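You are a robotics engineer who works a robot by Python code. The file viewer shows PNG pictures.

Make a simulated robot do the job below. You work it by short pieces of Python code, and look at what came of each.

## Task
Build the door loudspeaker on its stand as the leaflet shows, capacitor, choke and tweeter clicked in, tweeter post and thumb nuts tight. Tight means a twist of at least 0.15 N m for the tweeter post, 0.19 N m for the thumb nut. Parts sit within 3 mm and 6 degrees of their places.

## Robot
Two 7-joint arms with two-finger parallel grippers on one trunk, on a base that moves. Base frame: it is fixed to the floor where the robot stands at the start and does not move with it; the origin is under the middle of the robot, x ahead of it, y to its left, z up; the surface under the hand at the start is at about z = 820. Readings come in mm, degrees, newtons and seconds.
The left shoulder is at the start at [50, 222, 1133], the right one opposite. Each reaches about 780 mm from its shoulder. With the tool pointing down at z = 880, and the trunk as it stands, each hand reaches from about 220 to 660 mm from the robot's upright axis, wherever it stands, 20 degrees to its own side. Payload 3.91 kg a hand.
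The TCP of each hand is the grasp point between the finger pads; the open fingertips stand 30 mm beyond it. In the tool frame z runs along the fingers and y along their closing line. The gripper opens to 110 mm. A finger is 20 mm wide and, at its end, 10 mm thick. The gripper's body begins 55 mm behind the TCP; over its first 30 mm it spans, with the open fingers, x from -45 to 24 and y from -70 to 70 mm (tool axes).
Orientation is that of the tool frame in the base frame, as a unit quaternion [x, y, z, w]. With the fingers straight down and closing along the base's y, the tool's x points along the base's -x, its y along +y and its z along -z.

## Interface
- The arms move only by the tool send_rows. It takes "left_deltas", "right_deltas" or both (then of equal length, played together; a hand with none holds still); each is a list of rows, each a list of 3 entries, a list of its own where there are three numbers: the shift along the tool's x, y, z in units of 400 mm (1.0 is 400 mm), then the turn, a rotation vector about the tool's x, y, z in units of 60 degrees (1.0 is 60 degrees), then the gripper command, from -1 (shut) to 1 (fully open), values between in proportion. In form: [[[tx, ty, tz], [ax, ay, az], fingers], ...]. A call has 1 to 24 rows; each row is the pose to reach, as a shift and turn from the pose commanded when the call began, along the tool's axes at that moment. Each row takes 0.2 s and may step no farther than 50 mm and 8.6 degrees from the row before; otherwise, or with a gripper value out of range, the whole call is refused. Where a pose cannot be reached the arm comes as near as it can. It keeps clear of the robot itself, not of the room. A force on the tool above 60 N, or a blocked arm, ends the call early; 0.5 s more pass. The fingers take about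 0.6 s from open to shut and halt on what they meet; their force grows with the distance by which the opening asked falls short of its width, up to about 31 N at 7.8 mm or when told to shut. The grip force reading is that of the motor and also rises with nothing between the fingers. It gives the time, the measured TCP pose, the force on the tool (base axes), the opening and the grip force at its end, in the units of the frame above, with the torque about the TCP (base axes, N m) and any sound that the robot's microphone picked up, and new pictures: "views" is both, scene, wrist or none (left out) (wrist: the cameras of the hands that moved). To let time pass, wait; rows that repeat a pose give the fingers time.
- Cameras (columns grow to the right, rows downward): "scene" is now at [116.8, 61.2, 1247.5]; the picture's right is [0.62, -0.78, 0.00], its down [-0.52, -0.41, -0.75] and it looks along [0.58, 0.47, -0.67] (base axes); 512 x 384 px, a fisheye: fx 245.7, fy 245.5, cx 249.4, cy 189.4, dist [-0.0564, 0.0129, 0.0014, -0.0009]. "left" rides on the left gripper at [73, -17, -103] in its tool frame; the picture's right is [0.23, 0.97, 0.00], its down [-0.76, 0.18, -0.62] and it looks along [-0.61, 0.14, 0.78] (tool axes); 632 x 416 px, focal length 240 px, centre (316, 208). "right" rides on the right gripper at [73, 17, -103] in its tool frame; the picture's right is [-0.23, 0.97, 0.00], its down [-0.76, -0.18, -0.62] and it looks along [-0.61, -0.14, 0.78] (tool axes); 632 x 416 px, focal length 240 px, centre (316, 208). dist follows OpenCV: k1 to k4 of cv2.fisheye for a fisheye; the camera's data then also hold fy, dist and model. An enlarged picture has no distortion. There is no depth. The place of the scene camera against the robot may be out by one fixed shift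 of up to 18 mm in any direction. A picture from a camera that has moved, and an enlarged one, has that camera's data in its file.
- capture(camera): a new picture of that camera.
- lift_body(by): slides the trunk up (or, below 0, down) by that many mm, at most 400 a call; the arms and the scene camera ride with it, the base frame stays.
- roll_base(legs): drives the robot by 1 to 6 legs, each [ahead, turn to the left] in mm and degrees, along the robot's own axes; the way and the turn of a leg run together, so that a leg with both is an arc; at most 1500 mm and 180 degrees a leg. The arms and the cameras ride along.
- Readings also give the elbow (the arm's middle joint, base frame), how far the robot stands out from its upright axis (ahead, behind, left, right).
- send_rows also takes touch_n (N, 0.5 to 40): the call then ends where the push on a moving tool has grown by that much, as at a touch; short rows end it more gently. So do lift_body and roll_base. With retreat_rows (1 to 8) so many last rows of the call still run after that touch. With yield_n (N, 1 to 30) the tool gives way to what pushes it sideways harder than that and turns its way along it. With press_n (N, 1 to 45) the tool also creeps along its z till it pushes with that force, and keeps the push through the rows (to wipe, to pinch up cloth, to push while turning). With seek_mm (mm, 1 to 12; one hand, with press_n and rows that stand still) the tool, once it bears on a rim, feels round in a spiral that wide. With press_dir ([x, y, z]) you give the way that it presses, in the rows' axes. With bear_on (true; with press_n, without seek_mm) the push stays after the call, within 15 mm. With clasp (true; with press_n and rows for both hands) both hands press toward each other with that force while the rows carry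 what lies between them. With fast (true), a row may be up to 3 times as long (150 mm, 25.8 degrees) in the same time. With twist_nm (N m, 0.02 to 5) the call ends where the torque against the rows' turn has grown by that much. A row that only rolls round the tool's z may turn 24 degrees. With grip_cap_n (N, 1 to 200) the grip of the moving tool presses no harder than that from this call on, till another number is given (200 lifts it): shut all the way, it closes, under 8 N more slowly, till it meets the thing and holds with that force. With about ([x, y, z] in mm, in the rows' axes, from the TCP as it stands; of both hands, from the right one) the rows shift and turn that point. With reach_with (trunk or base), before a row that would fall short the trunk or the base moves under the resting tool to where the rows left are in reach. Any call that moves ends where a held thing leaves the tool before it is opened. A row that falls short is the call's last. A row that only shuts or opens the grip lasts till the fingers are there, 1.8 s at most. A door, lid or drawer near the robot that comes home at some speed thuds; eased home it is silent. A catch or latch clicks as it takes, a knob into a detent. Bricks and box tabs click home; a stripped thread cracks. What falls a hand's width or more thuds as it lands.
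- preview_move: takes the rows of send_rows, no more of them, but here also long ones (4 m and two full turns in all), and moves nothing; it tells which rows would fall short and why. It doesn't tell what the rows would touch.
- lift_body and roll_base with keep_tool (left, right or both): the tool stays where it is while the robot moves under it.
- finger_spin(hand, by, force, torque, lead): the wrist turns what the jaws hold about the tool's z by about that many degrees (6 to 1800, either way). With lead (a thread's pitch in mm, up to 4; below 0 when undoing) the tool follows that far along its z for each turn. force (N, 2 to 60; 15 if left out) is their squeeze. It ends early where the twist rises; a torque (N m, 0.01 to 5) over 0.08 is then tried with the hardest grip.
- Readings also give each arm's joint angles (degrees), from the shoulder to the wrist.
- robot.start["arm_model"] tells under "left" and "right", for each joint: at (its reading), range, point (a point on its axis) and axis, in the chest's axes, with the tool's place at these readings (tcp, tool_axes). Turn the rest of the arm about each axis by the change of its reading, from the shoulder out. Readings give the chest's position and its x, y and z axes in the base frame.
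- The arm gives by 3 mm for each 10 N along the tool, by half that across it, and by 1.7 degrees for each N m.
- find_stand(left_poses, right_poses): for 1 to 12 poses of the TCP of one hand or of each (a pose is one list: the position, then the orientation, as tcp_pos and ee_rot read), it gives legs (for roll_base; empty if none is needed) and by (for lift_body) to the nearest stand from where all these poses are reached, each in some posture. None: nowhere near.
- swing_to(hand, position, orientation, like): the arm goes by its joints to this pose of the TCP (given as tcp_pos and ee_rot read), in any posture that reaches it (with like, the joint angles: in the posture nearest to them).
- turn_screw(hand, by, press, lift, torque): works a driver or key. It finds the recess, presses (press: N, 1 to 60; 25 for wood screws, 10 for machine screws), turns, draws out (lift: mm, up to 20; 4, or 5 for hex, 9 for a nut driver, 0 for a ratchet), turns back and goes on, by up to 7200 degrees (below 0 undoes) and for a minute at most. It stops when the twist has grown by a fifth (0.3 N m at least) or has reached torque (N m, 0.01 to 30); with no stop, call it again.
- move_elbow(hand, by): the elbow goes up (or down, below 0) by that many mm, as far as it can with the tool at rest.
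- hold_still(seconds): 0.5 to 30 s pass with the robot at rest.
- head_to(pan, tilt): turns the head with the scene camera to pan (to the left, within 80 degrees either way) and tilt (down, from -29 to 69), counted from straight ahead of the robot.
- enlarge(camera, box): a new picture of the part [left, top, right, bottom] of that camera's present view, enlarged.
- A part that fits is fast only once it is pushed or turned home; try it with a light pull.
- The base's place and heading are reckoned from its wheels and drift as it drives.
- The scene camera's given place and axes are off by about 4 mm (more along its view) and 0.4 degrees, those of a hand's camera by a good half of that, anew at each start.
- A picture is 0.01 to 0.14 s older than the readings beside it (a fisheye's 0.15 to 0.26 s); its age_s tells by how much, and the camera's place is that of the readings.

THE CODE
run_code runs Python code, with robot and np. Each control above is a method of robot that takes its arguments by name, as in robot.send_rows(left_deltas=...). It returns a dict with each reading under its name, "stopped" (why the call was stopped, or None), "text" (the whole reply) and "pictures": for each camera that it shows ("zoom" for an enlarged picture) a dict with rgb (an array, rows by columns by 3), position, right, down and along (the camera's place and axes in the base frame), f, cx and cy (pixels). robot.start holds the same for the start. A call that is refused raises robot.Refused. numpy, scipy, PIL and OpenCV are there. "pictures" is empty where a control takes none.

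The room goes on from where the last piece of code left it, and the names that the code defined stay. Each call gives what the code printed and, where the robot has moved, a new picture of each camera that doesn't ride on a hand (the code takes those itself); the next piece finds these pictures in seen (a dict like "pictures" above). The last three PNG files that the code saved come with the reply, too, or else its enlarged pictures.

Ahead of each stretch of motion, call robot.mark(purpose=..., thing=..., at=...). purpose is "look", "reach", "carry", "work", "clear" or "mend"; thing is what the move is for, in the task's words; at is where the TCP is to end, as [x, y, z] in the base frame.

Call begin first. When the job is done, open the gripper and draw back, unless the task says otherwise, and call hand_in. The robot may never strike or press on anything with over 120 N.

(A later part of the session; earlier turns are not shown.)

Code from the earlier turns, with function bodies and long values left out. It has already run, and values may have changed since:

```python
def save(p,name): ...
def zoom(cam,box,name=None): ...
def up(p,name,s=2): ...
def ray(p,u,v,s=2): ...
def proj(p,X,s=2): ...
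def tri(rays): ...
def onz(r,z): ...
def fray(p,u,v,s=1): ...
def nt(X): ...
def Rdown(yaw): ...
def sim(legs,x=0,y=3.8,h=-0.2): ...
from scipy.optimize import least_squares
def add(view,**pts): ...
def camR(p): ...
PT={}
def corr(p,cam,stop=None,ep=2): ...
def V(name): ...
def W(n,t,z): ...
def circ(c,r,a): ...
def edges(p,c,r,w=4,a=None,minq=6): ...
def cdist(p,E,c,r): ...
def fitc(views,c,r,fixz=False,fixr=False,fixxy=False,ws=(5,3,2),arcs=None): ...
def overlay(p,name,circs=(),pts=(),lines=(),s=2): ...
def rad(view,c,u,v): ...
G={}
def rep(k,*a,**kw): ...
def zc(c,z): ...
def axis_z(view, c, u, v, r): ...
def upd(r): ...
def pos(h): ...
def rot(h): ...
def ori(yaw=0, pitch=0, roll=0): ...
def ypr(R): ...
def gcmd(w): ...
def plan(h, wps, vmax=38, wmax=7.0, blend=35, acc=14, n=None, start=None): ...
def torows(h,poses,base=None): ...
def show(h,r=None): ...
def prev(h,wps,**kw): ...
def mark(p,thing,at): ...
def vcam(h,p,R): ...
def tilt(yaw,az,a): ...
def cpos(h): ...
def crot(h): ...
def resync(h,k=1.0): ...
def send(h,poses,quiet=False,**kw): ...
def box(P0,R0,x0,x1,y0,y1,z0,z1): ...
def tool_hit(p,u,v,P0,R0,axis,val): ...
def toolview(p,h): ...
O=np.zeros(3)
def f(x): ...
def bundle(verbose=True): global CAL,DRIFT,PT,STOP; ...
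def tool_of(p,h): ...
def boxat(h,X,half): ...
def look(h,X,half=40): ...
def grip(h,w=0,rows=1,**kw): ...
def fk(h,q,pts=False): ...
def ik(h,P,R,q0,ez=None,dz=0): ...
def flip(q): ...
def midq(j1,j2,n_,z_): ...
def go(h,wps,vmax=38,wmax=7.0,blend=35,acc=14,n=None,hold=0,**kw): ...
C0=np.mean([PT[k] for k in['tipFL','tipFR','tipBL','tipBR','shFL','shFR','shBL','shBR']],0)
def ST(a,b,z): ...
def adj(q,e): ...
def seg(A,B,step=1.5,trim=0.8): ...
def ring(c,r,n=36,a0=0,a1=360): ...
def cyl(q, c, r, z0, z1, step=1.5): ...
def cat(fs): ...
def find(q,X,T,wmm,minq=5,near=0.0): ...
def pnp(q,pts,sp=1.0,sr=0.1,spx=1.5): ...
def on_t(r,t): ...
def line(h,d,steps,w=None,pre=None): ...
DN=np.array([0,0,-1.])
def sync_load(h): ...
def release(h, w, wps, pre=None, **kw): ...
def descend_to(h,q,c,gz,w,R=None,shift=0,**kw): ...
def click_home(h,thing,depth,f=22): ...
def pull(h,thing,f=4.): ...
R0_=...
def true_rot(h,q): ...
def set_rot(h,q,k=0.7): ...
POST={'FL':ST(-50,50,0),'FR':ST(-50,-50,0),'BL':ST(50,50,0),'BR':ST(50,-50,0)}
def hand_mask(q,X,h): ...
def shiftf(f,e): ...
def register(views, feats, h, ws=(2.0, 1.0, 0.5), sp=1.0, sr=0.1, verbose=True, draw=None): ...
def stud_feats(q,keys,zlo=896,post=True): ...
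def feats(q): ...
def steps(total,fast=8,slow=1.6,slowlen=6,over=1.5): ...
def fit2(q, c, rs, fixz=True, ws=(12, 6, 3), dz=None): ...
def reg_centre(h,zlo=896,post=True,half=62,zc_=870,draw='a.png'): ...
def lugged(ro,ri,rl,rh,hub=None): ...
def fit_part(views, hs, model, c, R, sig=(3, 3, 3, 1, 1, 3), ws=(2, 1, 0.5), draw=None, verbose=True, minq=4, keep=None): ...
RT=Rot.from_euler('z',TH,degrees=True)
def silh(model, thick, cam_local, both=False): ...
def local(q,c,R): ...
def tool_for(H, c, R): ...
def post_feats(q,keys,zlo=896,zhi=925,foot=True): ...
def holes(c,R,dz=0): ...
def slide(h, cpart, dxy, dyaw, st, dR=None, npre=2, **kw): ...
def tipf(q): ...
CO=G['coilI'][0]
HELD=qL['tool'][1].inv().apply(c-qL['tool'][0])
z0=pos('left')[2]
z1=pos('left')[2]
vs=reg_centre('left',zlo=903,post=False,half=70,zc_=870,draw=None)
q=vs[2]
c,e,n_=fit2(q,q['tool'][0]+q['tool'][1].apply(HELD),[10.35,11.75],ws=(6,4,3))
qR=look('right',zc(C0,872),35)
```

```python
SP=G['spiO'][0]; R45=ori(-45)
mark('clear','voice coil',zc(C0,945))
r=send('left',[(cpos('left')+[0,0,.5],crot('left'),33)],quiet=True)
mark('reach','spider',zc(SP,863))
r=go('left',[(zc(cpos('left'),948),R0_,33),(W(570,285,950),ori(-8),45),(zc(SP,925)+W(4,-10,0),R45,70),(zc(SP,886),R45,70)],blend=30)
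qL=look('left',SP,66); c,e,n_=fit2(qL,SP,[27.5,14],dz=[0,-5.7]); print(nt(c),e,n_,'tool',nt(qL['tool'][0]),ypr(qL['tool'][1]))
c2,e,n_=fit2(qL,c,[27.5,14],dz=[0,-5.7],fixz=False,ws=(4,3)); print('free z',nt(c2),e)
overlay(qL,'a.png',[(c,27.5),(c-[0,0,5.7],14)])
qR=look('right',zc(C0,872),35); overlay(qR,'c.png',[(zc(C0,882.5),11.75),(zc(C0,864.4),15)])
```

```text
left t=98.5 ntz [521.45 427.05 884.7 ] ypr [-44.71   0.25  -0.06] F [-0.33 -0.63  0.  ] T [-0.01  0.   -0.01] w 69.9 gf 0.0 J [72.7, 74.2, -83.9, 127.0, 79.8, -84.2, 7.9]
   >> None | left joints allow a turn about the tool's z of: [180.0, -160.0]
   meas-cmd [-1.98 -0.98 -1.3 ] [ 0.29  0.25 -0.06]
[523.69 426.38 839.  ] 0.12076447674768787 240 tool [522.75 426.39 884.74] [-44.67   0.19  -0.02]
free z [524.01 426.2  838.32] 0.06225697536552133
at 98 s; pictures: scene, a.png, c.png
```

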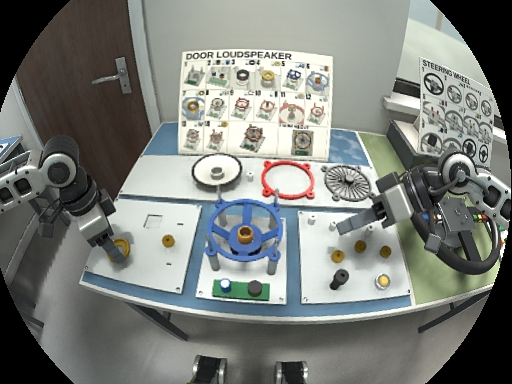

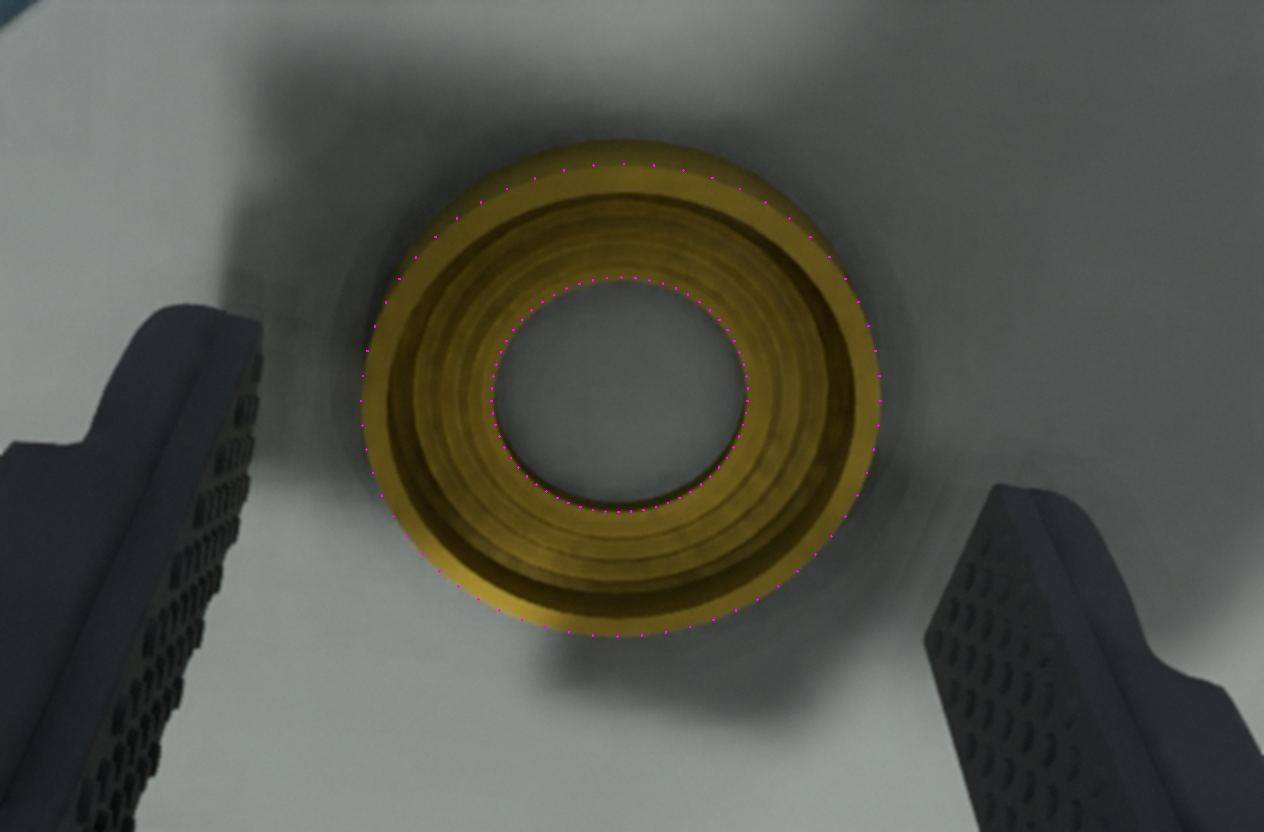

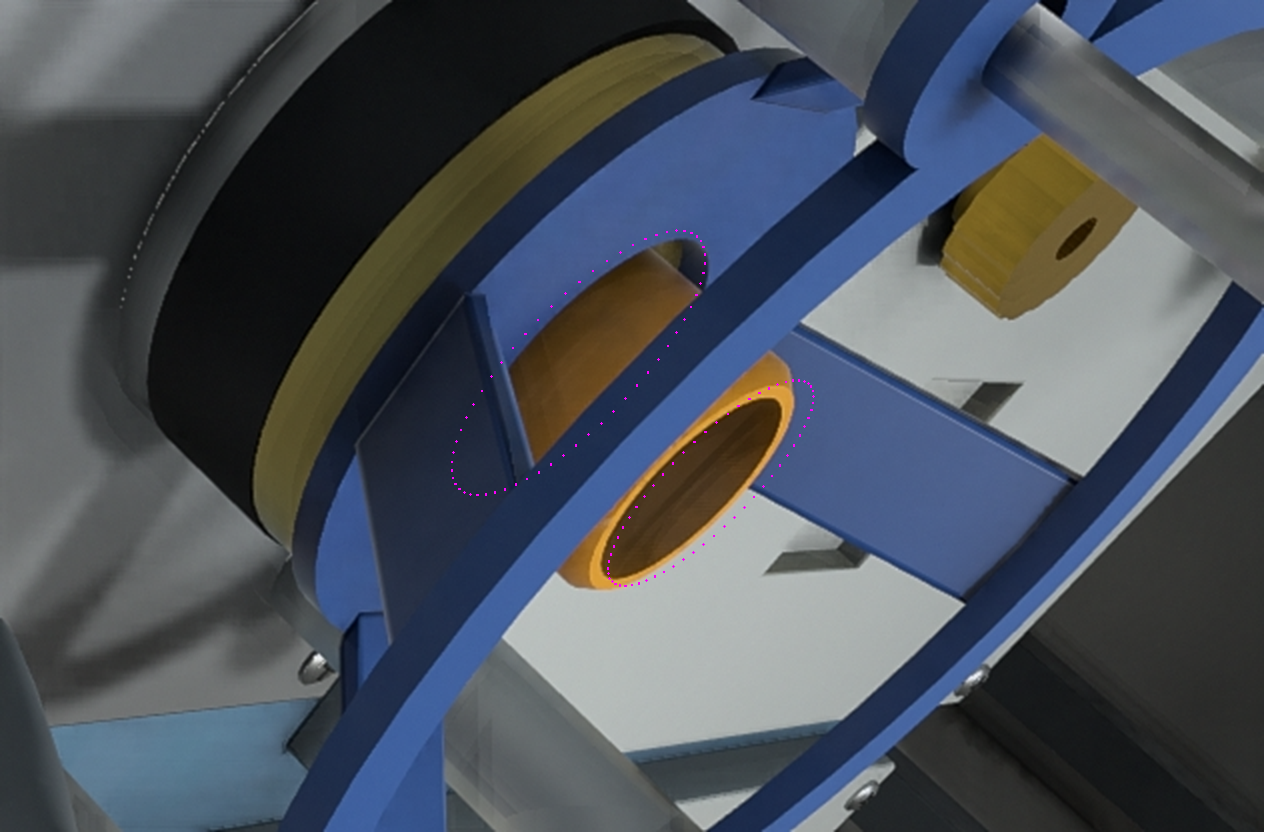

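```python
set_rot('left',qL)
r=descend_to('left',qL,c2,c2[2]-8+2.2+30,67,R45)
r=grip('left',48.5)
qL=look('left',SP,72); c,e,n_=fit2(qL,c2,[27.5,14],dz=[0,-5.7]); c2,e,n_=fit2(qL,c,[27.5,14],dz=[0,-5.7],fixz=False,ws=(4,3))
HELD=qL['tool'][1].inv().apply(c2-qL['tool'][0]); print(nt(c),nt(c2),e,n_,'in tool',HELD,nt(qL['tool'][0]),ypr(qL['tool'][1]))
p0=cpos('left'); hov=zc(C0,917)-np.r_[R45.apply(HELD)[:2],0]
mark('carry','spider',hov)
r=go('left',[(p0+[0,0,30],),(W(555,310,988),),(zc(hov,988),),(hov,)],blend=32)
def reg_studs(h,keys,zlo=903,half=62,zc_=885,draw='a.png',hs=55):
    vs=[look(h,zc(POST[k],918),hs) for k in keys]+[look(h,zc(C0,zc_),half)]
    return register(vs,lambda q:stud_feats(q,keys,zlo,False),h,draw=draw)
up(robot.capture(camera='left')['pictures']['left'],'c.png')
vs=reg_studs('left',['FR','BL'],half=72); q=vs[-1]
c,e,n_=fit2(q,q['tool'][0]+q['tool'][1].apply(HELD),[27.5,14],dz=[0,-5.7],ws=(6,4,3)); print('spider',nt(c),e,n_,'off',nt(C0-c),ypr(q['tool'][1]))
overlay(q,'b.png',[(c,27.5),(c-[0,0,5.7],14),(zc(C0,880.4),10.35),(zc(C0,880.4),11.75)])
```

```text
left t=99.7 ntz [523.36 427.66 861.2 ] ypr [-44.71   0.25  -0.06] F [-0.34  0.54  0.3 ] T [0.01 0.01 0.01] w 66.7 gf 0.1 J [69.9, 73.0, -85.4, 125.3, 76.6, -81.3, 7.9]
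   >> None | left joints allow a turn about the tool's z of: [180.0, -160.0]
   meas-cmd [-0.65  1.45 -1.32] [ 0.29  0.25 -0.06]
left t=100.4 ntz [523.26 427.69 861.3 ] ypr [-44.71   0.25  -0.06] F [-0.55 -0.66 -1.  ] T [0.02 0.03 0.  ] w 53.0 gf 15.5 J [69.9, 73.0, -85.4, 125.4, 76.6, -81.3, 7.9]
   >> None | left joints allow a turn about the tool's z of: [180.0, -160.0]
   meas-cmd [-0.74  1.49 -1.22] [ 0.29  0.25 -0.06]
[524.3  426.62 838.32] [523.76 426.94 839.24] 0.07415777802914114 230 in tool [ 1.01  0.02 23.65] [524.38 426.25 862.89] [-44.69   0.21   0.07]
left t=103.4 ntz [569.19 168.55 917.6 ] ypr [-44.71   0.22   0.05] F [-0.39 -0.5   0.  ] T [0.   0.   0.02] w 53.0 gf 15.2 J [82.2, 21.3, -87.0, 106.1, 82.9, -92.0, 39.4]
   >> None | left joints allow a turn about the tool's z of: [210.0, -140.0]
   meas-cmd [-1.05  1.14  0.6 ] [0.29 0.22 0.05]
reg left [-0.4   0.7   0.56] [0.02 0.   0.  ] {'0FRsa': (13, -0.04), '0FRsb': (13, 0.04), '0FRta': (8, -0.05), '0FRtb': (8, 0.07), '0FRtip': (15, -0.01), '1BLsa': (13, 0.08), '1BLsb': (14, -0.02), '1BLta': (8, -0.15), '1BLtb': (8, 0.07), '1BLtip': (18, -0.02)}
spider [568.3  169.52 892.89] 0.1366926738159968 201 off [   1.24   -1.39 -892.89] [-44.64   0.28   0.04]
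at 103 s; pictures: scene, c.png, a.png, b.png
```

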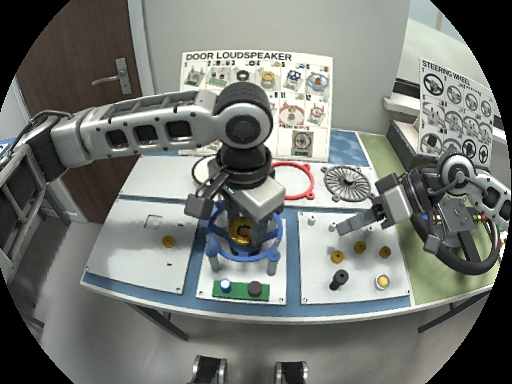

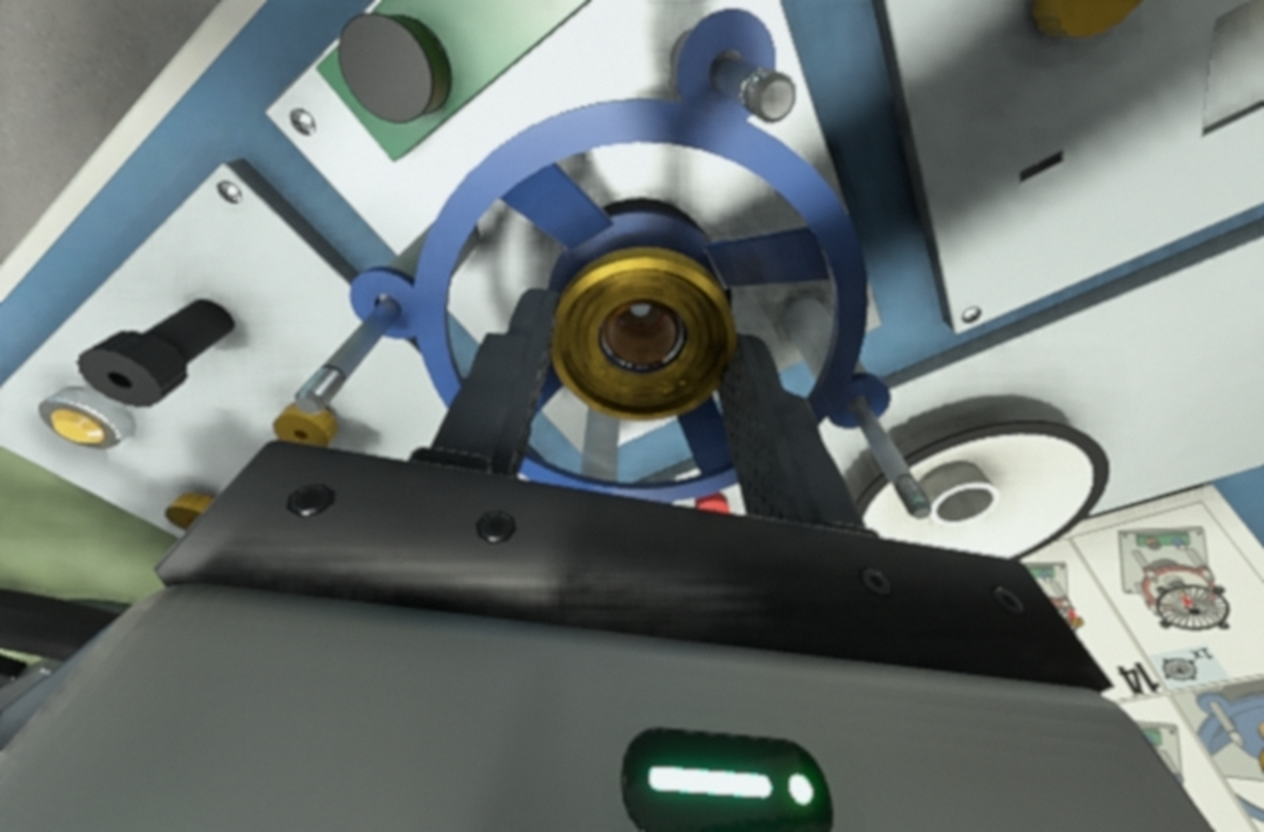

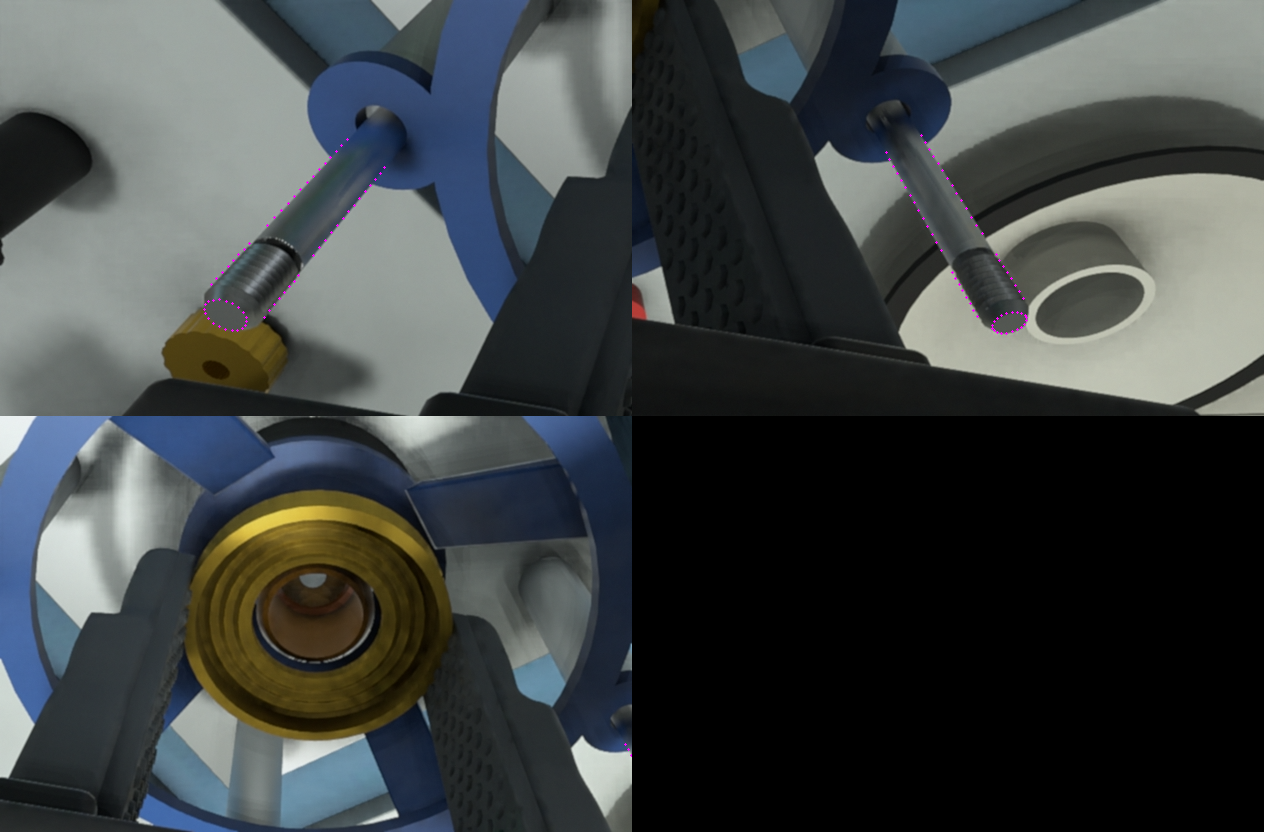

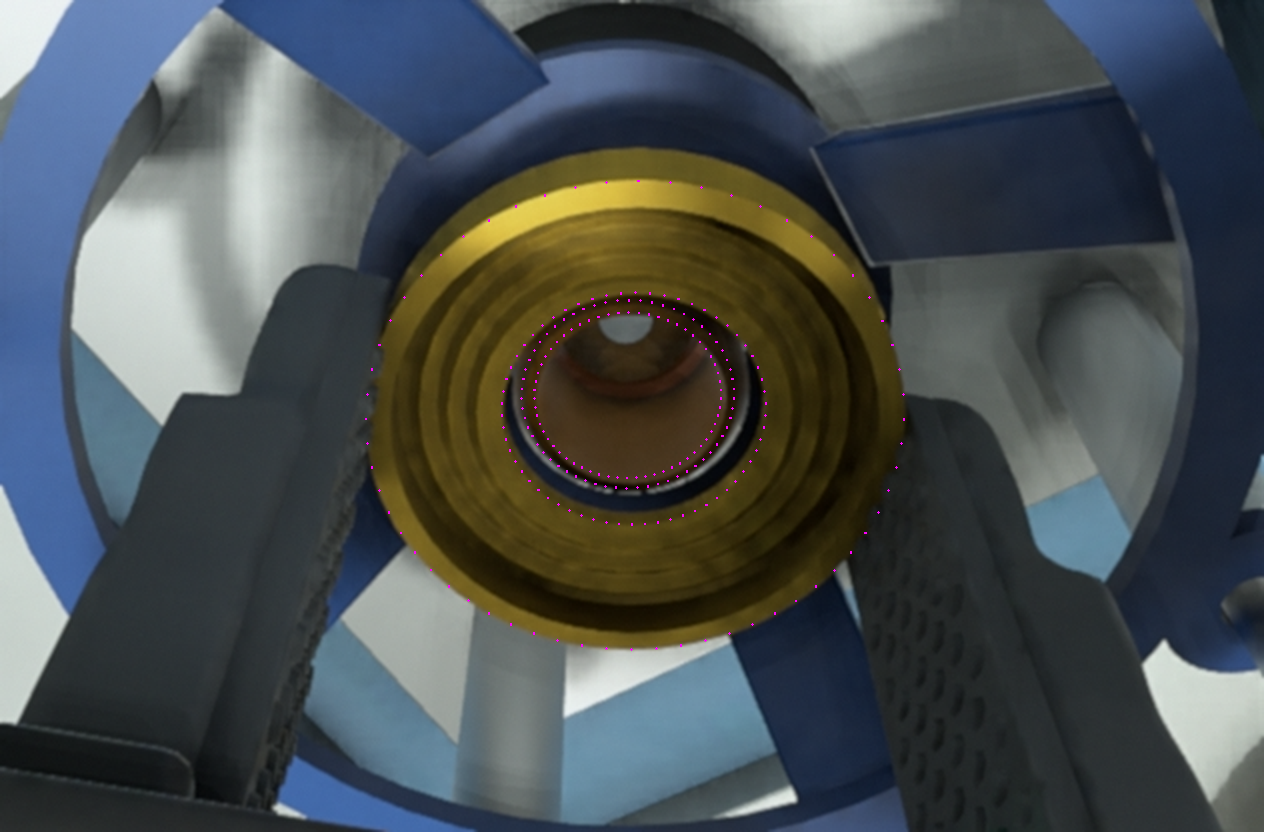

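```python
z0=pos('left')[2]
mark('carry','spider',cpos('left')+W(1.24,-1.39,-20.5))
r=send('left',line('left',DN,[0.8,2,3.5,5.5,8,11,14,16.5,18.3,19.6,20.8,22],pre=W(1.24,-1.39,0)),touch_n=5); print('sank',z0-pos('left')[2])
vs=reg_studs('left',['FR','BL'],half=75,zc_=872,draw=None); q=vs[-1]
c,e,n_=fit2(q,q['tool'][0]+q['tool'][1].apply(HELD),[27.5,14],dz=[0,-5.7],ws=(6,4,3)); print('spider',nt(c),e,n_,'off',nt(C0-c),ypr(q['tool'][1]))
overlay(q,'b.png',[(c,27.5),(zc(C0,880.4),10.35),(zc(C0,880.4),11.75)])
qR=look('right',zc(C0,872),45); up(qR,'c.png')
```

```text
left t=106.1 ntz [571.43 167.97 896.1 ] ypr [-44.71   0.22   0.05] F [0.42 0.28 2.1 ] T [-0.01  0.03 -0.01] w 53.0 gf 15.1 J [80.1, 20.8, -88.6, 104.8, 80.4, -90.2, 38.7]
   >> None | left joints allow a turn about the tool's z of: [210.0, -140.0]
   meas-cmd [-0.06  1.96  1.1 ] [0.29 0.22 0.05]
sank 21.5
reg left [-0.38  1.52 -0.  ] [0.02 0.01 0.02] {'0FRsa': (12, -0.04), '0FRsb': (14, 0.02), '1BLsa': (13, 0.09), '1BLsb': (14, -0.03)}
spider [570.83 167.86 873.18] 0.15348468621852263 175 off [  -1.28    0.28 -873.18] [-44.74   0.3    0.15]
at 106 s; pictures: scene, b.png, c.png
```

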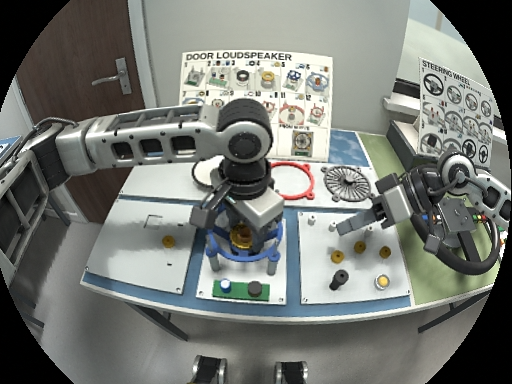

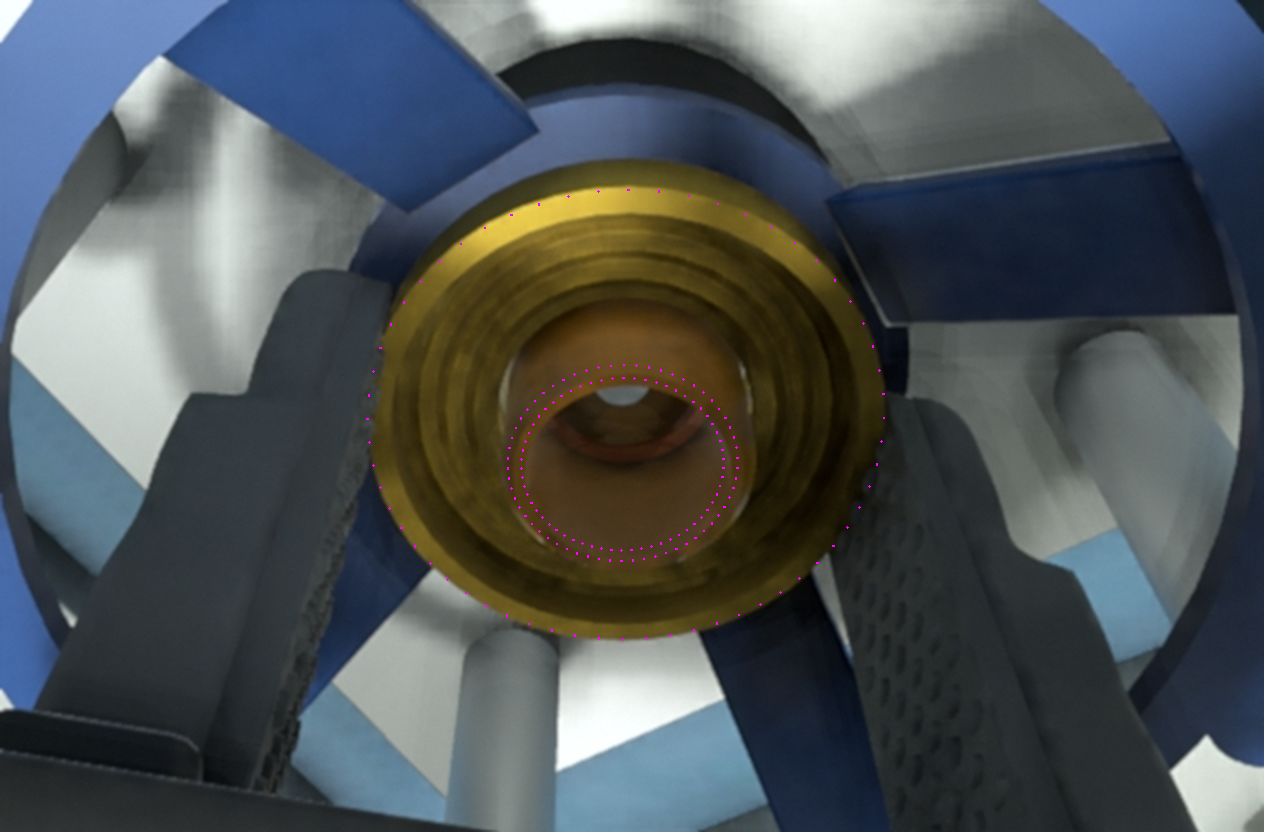

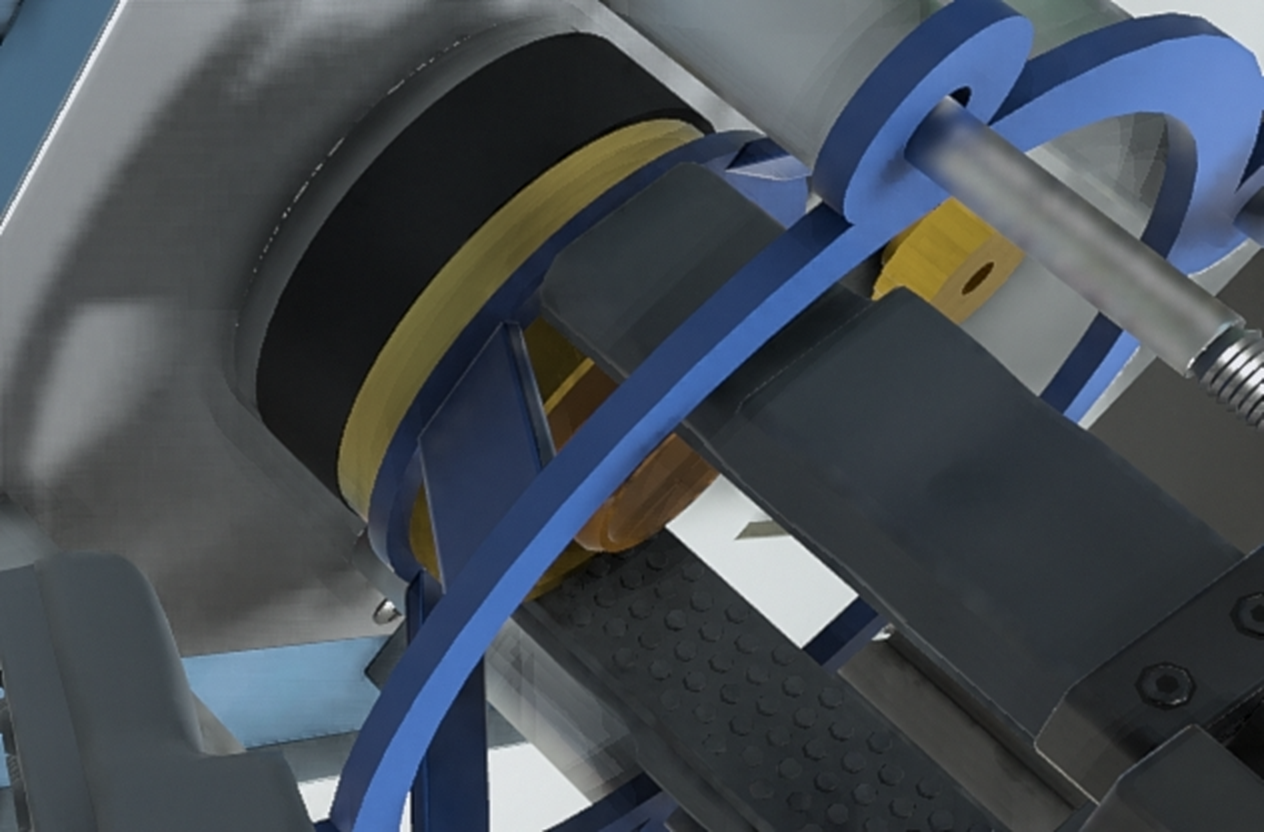

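```python
resync('left',0.6)
CN=PT['cone']
mark('clear','spider',zc(C0,980))
r=send('left',[(cpos('left')+[0,0,.6],crot('left'),64)],quiet=True)
mark('reach','cone',zc(CN,872))
r=go('left',[(zc(cpos('left'),992),R45,64),(zc(CN,985)+W(-45,-15,0),ori(-10),48),(zc(CN,925),R0_,43),(zc(CN,893),R0_,43)],blend=32)
qL=look('left',CN,110); up(qL,'a.png')
q2=look('left',CN,42); c,e,n_=fit2(q2,CN,[16.4,13.8],ws=(12,6,3)); print(nt(c),e,n_,'tool',nt(q2['tool'][0]),ypr(q2['tool'][1]))
for r0 in(16.4,13.8): print(fitc([q2],c,r0,fixz=True,ws=(4,3)))
overlay(q2,'b.png',[(c,16.4),(c,13.8)])
qS=look('scene',zc(C0,875),40); overlay(qS,'c.png',[(zc(C0,872.8),27.5),(zc(C0,880.8),10.35)])
```

```text
left t=110.1 ntz [759.02 252.84 892.8 ] ypr [-0.07 -0.19  0.26] F [-0.12  0.57  0.7 ] T [ 0.02  0.02 -0.01] w 43.1 gf 0.1 J [82.3, 15.1, -85.6, 55.9, 82.3, -88.0, 40.1]
   >> None | left joints allow a turn about the tool's z of: [210.0, -130.0]
   meas-cmd [-0.59 -0.01 -0.2 ] [-0.07 -0.19  0.26]
[760.1  254.05 850.  ] 0.13387408086430685 154 tool [759.16 253.08 893.89] [-0.15 -0.13  0.2 ]
(array([633.67, 490.81, 850.  ]), np.float64(16.75881560872747), 0.017112685092566693, 71)
(array([633.68, 490.82, 850.  ]), np.float64(13.965612267862497), 0.019826631173708087, 60)
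at 110 s; pictures: scene, a.png, b.png, c.png
```

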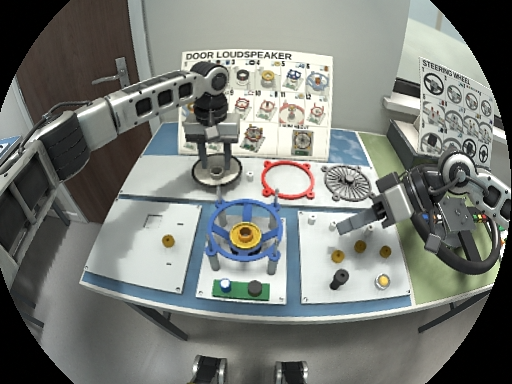

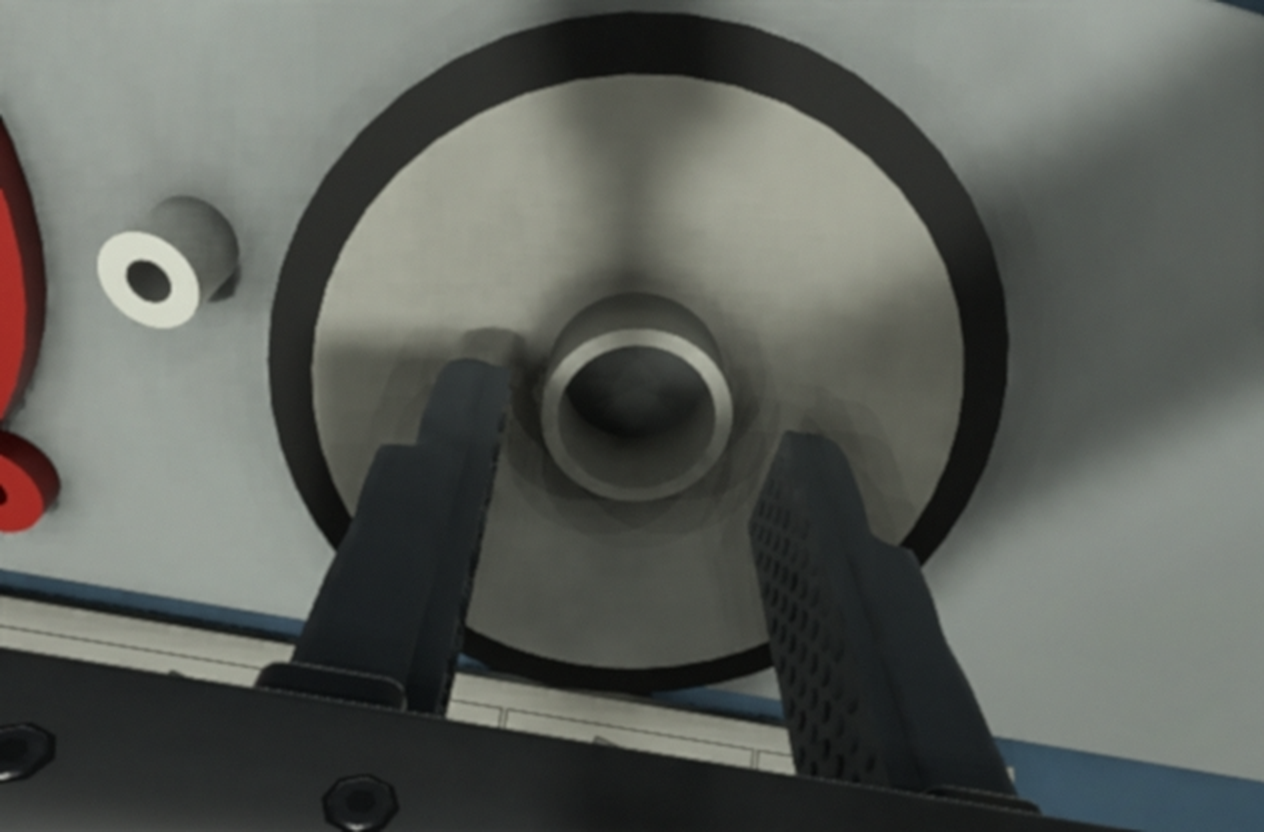

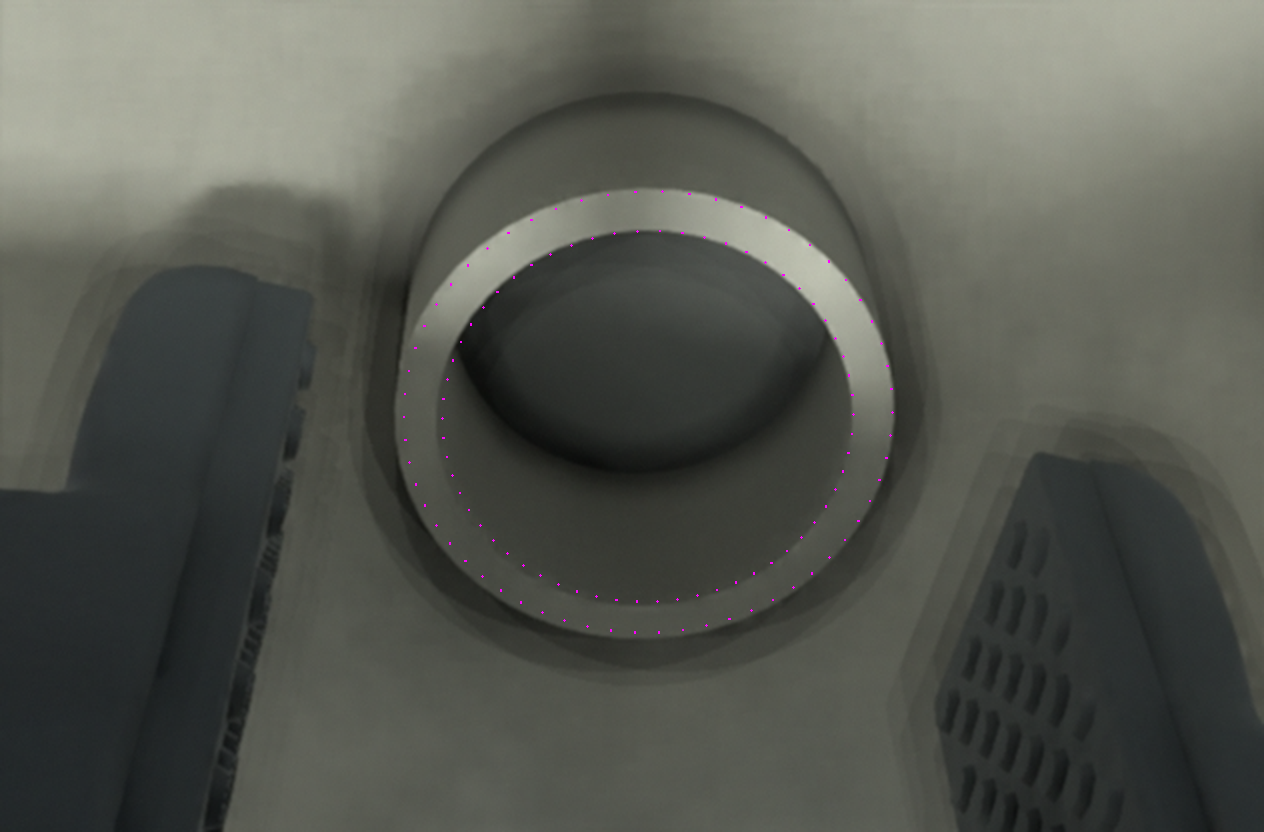

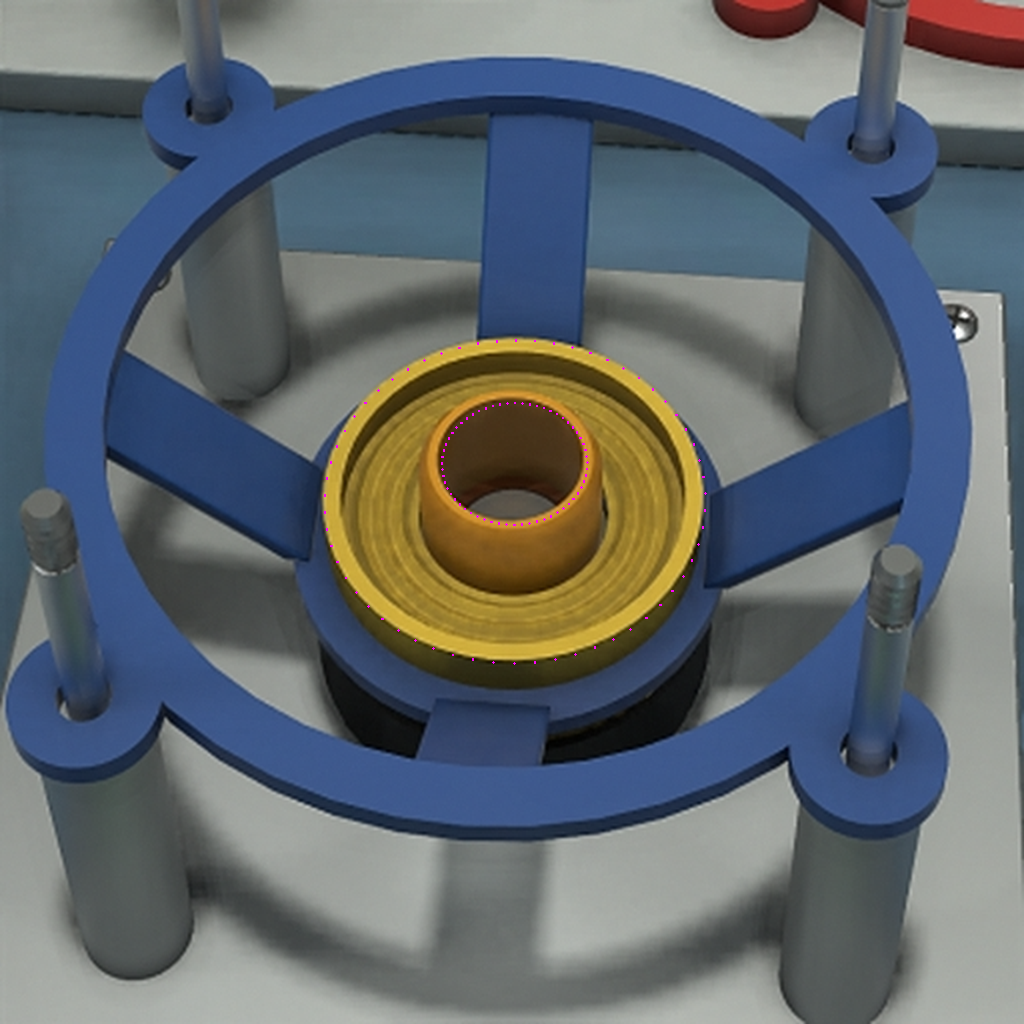

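```python
c,e,n_=fit2(q2,c,[16.76,13.96],ws=(4,3)); cT=c.copy(); print(nt(c))
def rz(q,c,pts):
    s=least_squares(lambda x:[np.hypot(*(onz(ray(q,u,v),x[1])-c)[:2])-x[0] for u,v in pts],[55,850]); return s.x
ri=rz(qL,c,[(635,74),(313,370),(963,365),(635,668)]); ro=rz(qL,c,[(635,12),(268,360),(1008,350),(635,690)]); print(ri,ro)
for r0,z_ in(ri,ro):
    cc,r_,e,n_=fitc([qL],zc(c,z_),r0,fixxy=True,ws=(4,3,2)); print(cc[2],r_,e,n_)
o,d=ray(q2,645,92); 
for t_ in np.arange(140,200,.05):
    X=o+d*t_
    if np.hypot(*(X-c)[:2])<16.76: print('foot',X[2]); break
```

```text
[760.29 253.8  850.  ]
[ 54.46 855.45] [ 61.61 854.84]
855.4200693450595 54.56412189804664 0.05243611513157731 59
855.4615209687738 61.53087588648541 0.07726782037529745 56
foot 833.4293682529654
at 110 s; pictures: none, as the robot has not moved
```

```python
set_rot('left',q2)
r=descend_to('left',q2,cT,850-7.2+30,39,R0_,touch_n=4)
r=grip('left',0)
qL=look('left',cT,125); q2=look('left',cT,48)
MC={'ti':ring(O,13.96,40),'to':ring(O,16.76,40),'ri':ring([0,0,5.4],54.56,80),'ro':ring([0,0,5.4],61.53,80)}
cc,Rcn=fit_part([qL,q2],['left']*2,MC,cT,RT,sig=(2,2,2,1,1,.01),ws=(2.5,1.2,.6),draw='c.png')
tp,tR=qL['tool']; HC=(tR.inv().apply(cc-tp),tR.inv()*Rcn); print(HC[0],ypr(tR))
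p0=cpos('left'); hov=zc(C0,927)-np.r_[R0_.apply(HC[0])[:2],0]
mark('carry','cone',hov)
r=go('left',[(p0+[0,0,35],),(p0+W(-30,-12,128),),(zc(hov,1003),),(zc(hov,965),),(hov,)],blend=26)
vs=[look('left',zc(POST['FL'],925),55),look('left',zc(POST['FR'],925),55),look('left',zc(C0,905),125),look('left',zc(C0,905),48)]
vs=register(vs,lambda q:stud_feats(q,['FL','FR'],912,False),'left'); tp,tR=vs[0]['tool']
cc,Rcn=fit_part(vs[2:],['left']*2,MC,tp+tR.apply(HC[0]),tR*HC[1],sig=(2,2,2,2,2,.01),ws=(2.5,1.2,.6),draw='a.png'); print('off',nt(C0-cc))
qR=look('right',zc(C0,895),80); up(qR,'b.png')
```

```text
left t=111.9 ntz [759.64 253.69 873.6 ] ypr [-0.19 -0.    0.  ] F [0.   0.32 1.3 ] T [-0.    0.02  0.03] w 38.7 gf 0.0 J [80.3, 14.7, -85.7, 54.6, 81.3, -86.0, 39.3]
   >> stopped in row 3 (left hand): the force on the tool changed by as much as was asked; the commanded pose now lies on the row's line, as far along as the tool got | left joints allow a turn about the tool's z of: [210.0, -130.0] / stopped in row 3 (left hand): the force on the tool changed by as much as was asked; the commanded pose now lies on the row's line, as far along as the tool got
   meas-cmd [-0.65 -0.11  0.8 ] [-0.19  0.    0.  ]
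left t=112.2 ntz [759.64 253.69 873.7 ] ypr [-0.19  0.02  0.11] F [0.14 0.69 0.9 ] T [-0.04 -0.02  0.01] w 31.8 gf 30.9 J [80.3, 14.7, -85.8, 54.6, 81.2, -86.0, 39.3]
   >> None | left joints allow a turn about the tool's z of: [210.0, -130.0]
   meas-cmd [0.  0.  0.1] [-0.    0.02  0.11]
part [760.26 253.92 848.68] yaw,pitch,roll [-0.   -0.15 -0.14] {'0ti': (25, -0.0), '0to': (23, 0.09), '0ri': (51, -0.0), '0ro': (53, 0.0), '1ti': (30, 0.01), '1to': (24, 0.01)}
[-0.16  0.14 24.14] [-0.12 -0.07  0.02]
left t=115.1 ntz [570.84 166.59 926.7 ] ypr [-0.19 -0.    0.  ] F [-0.76 -0.37 -0.6 ] T [ 0.    0.01 -0.02] w 31.8 gf 31.1 J [81.3, 20.6, -84.8, 105.3, 82.7, -94.2, 83.5]
   >> None | left joints allow a turn about the tool's z of: [250.0, -90.0]
   meas-cmd [ 1.45 -1.41 -0.3 ] [0. 0. 0.]
reg left [-0.43  0.71 -0.06] [0.   0.02 0.02] {'0FLsa': (8, 0.04), '0FLsb': (8, 0.0), '0FLta': (8, -0.05), '0FLtb': (8, 0.03), '0FLtip': (20, 0.01), '1FRsb': (2, -0.28), '1FRta': (8, 0.03), '1FRtip': (11, -0.02), '2FLsa': (8, -0.04), '2FLsb': (7, 0.0), '2FLta': (8, -0.07), '2FLtb': (8, 0.06), '2FLtip': (20, 0.03), '2FRsa': (2, 0.06), '2FRsb': (3, -0.31), '2FRta': (8, 0.0), '2FRtb': (2, 0.33), '2FRtip': (16, 0.0)}
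part [570.71 165.74 903.34] yaw,pitch,roll [ 0.04 -0.04 -0.22] {'0ti': (22, 0.0), '0to': (24, 0.08), '0ri': (51, -0.01), '0ro': (53, 0.06), '1ti': (18, 0.01), '1to': (22, 0.0)}
off [  -1.16    2.4  -903.34]
at 115 s; pictures: scene, c.png, a.png, b.png
```

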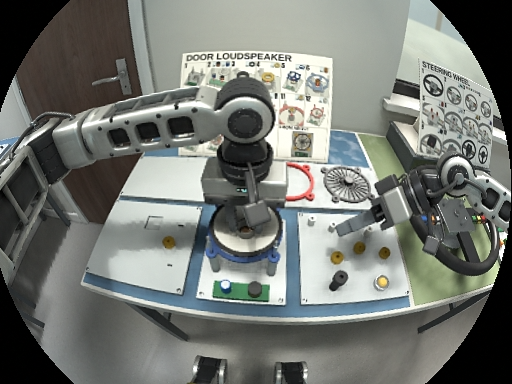

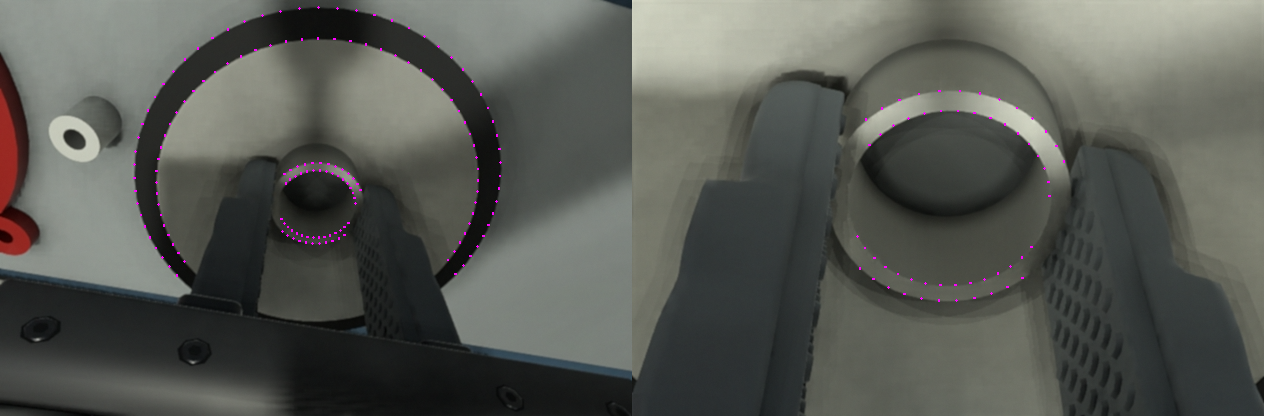

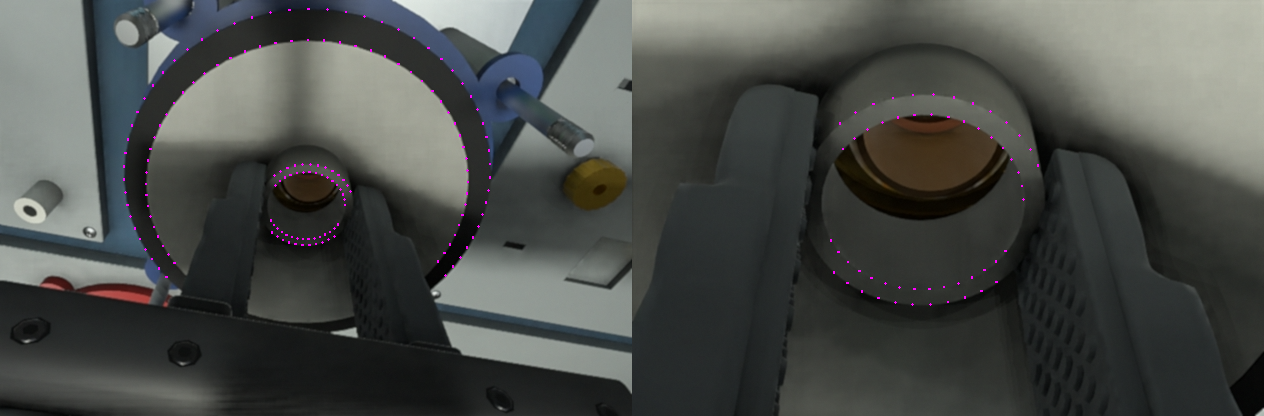

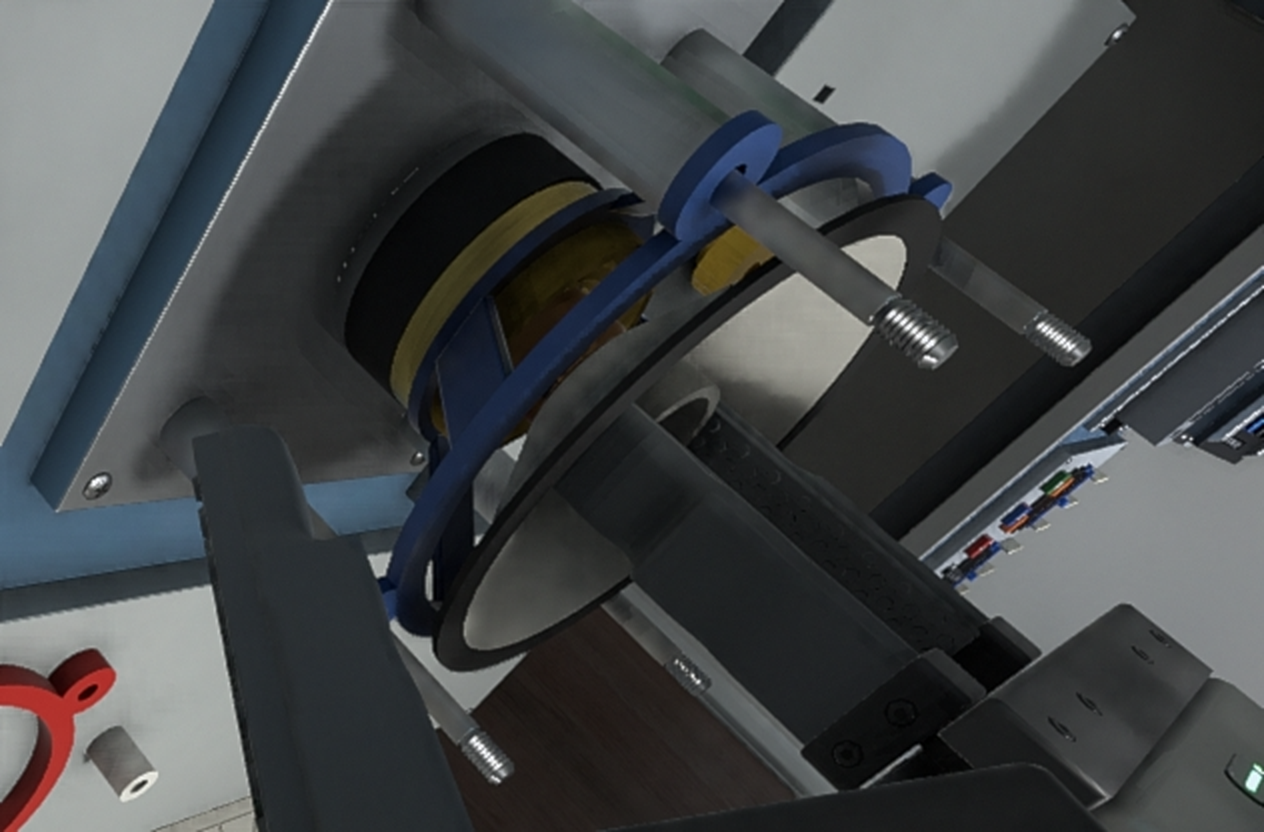

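```python
z0=pos('left')[2]
mark('carry','cone',cpos('left')+W(-1.16,2.4,-10.3))
r=send('left',line('left',DN,[0.5,1.5,2.8,4.3,6,7.7,9.2,10.5,11.7],pre=W(-1.16,2.3,0)),touch_n=5); print('sank',z0-pos('left')[2])
vs=[look('left',zc(POST['FL'],925),60),look('left',zc(POST['FR'],925),60),look('left',zc(C0,895),130),look('left',zc(C0,895),48)]
vs=register(vs,lambda q:stud_feats(q,['FL','FR'],905,False),'left'); tp,tR=vs[0]['tool']
cc,Rcn=fit_part(vs[2:],['left']*2,MC,tp+tR.apply(HC[0]),tR*HC[1],sig=(2,2,2,2,2,.01),ws=(2.5,1.2,.6),draw='a.png'); print('off',nt(C0-cc))
qR=look('right',zc(C0,895),80); up(qR,'b.png')
```

```text
left t=117.1 ntz [569.23 168.64 915.5 ] ypr [-0.19 -0.    0.  ] F [-0.82  0.39  2.9 ] T [ 0.02  0.03 -0.02] w 31.8 gf 31.2 J [80.2, 21.2, -85.6, 105.8, 81.4, -93.3, 83.4]
   >> None | left joints allow a turn about the tool's z of: [250.0, -90.0]
   meas-cmd [ 1.   -1.66  0.2 ] [0. 0. 0.]
sank 11.200000000000045
reg left [ 0.8  -0.35 -0.85] [-0.02 -0.02  0.08] {'0FLsa': (13, -0.02), '0FLsb': (13, 0.02), '0FLta': (8, -0.2), '0FLtb': (8, 0.06), '0FLtip': (20, 0.0), '1FRsa': (10, -0.02), '1FRsb': (10, 0.02), '1FRta': (8, -0.4), '1FRtb': (8, 0.06), '1FRtip': (20, 0.05), '2FLsa': (13, -0.06), '2FLsb': (13, 0.07), '2FLta': (7, -0.06), '2FLtb': (8, 0.11), '2FLtip': (20, -0.0), '2FRsa': (12, 0.0), '2FRsb': (11, 0.06), '2FRta': (8, -0.2), '2FRtb': (8, 0.16), '2FRtip': (20, 0.05)}
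part [569.33 169.41 891.44] yaw,pitch,roll [ 0.01 -0.03 -0.15] {'0ti': (22, -0.0), '0to': (24, 0.08), '0ri': (51, -0.01), '0ro': (53, 0.06), '1ti': (30, 0.01), '1to': (23, -0.02)}
off [   0.21   -1.27 -891.44]
at 117 s; pictures: scene, a.png, b.png
```

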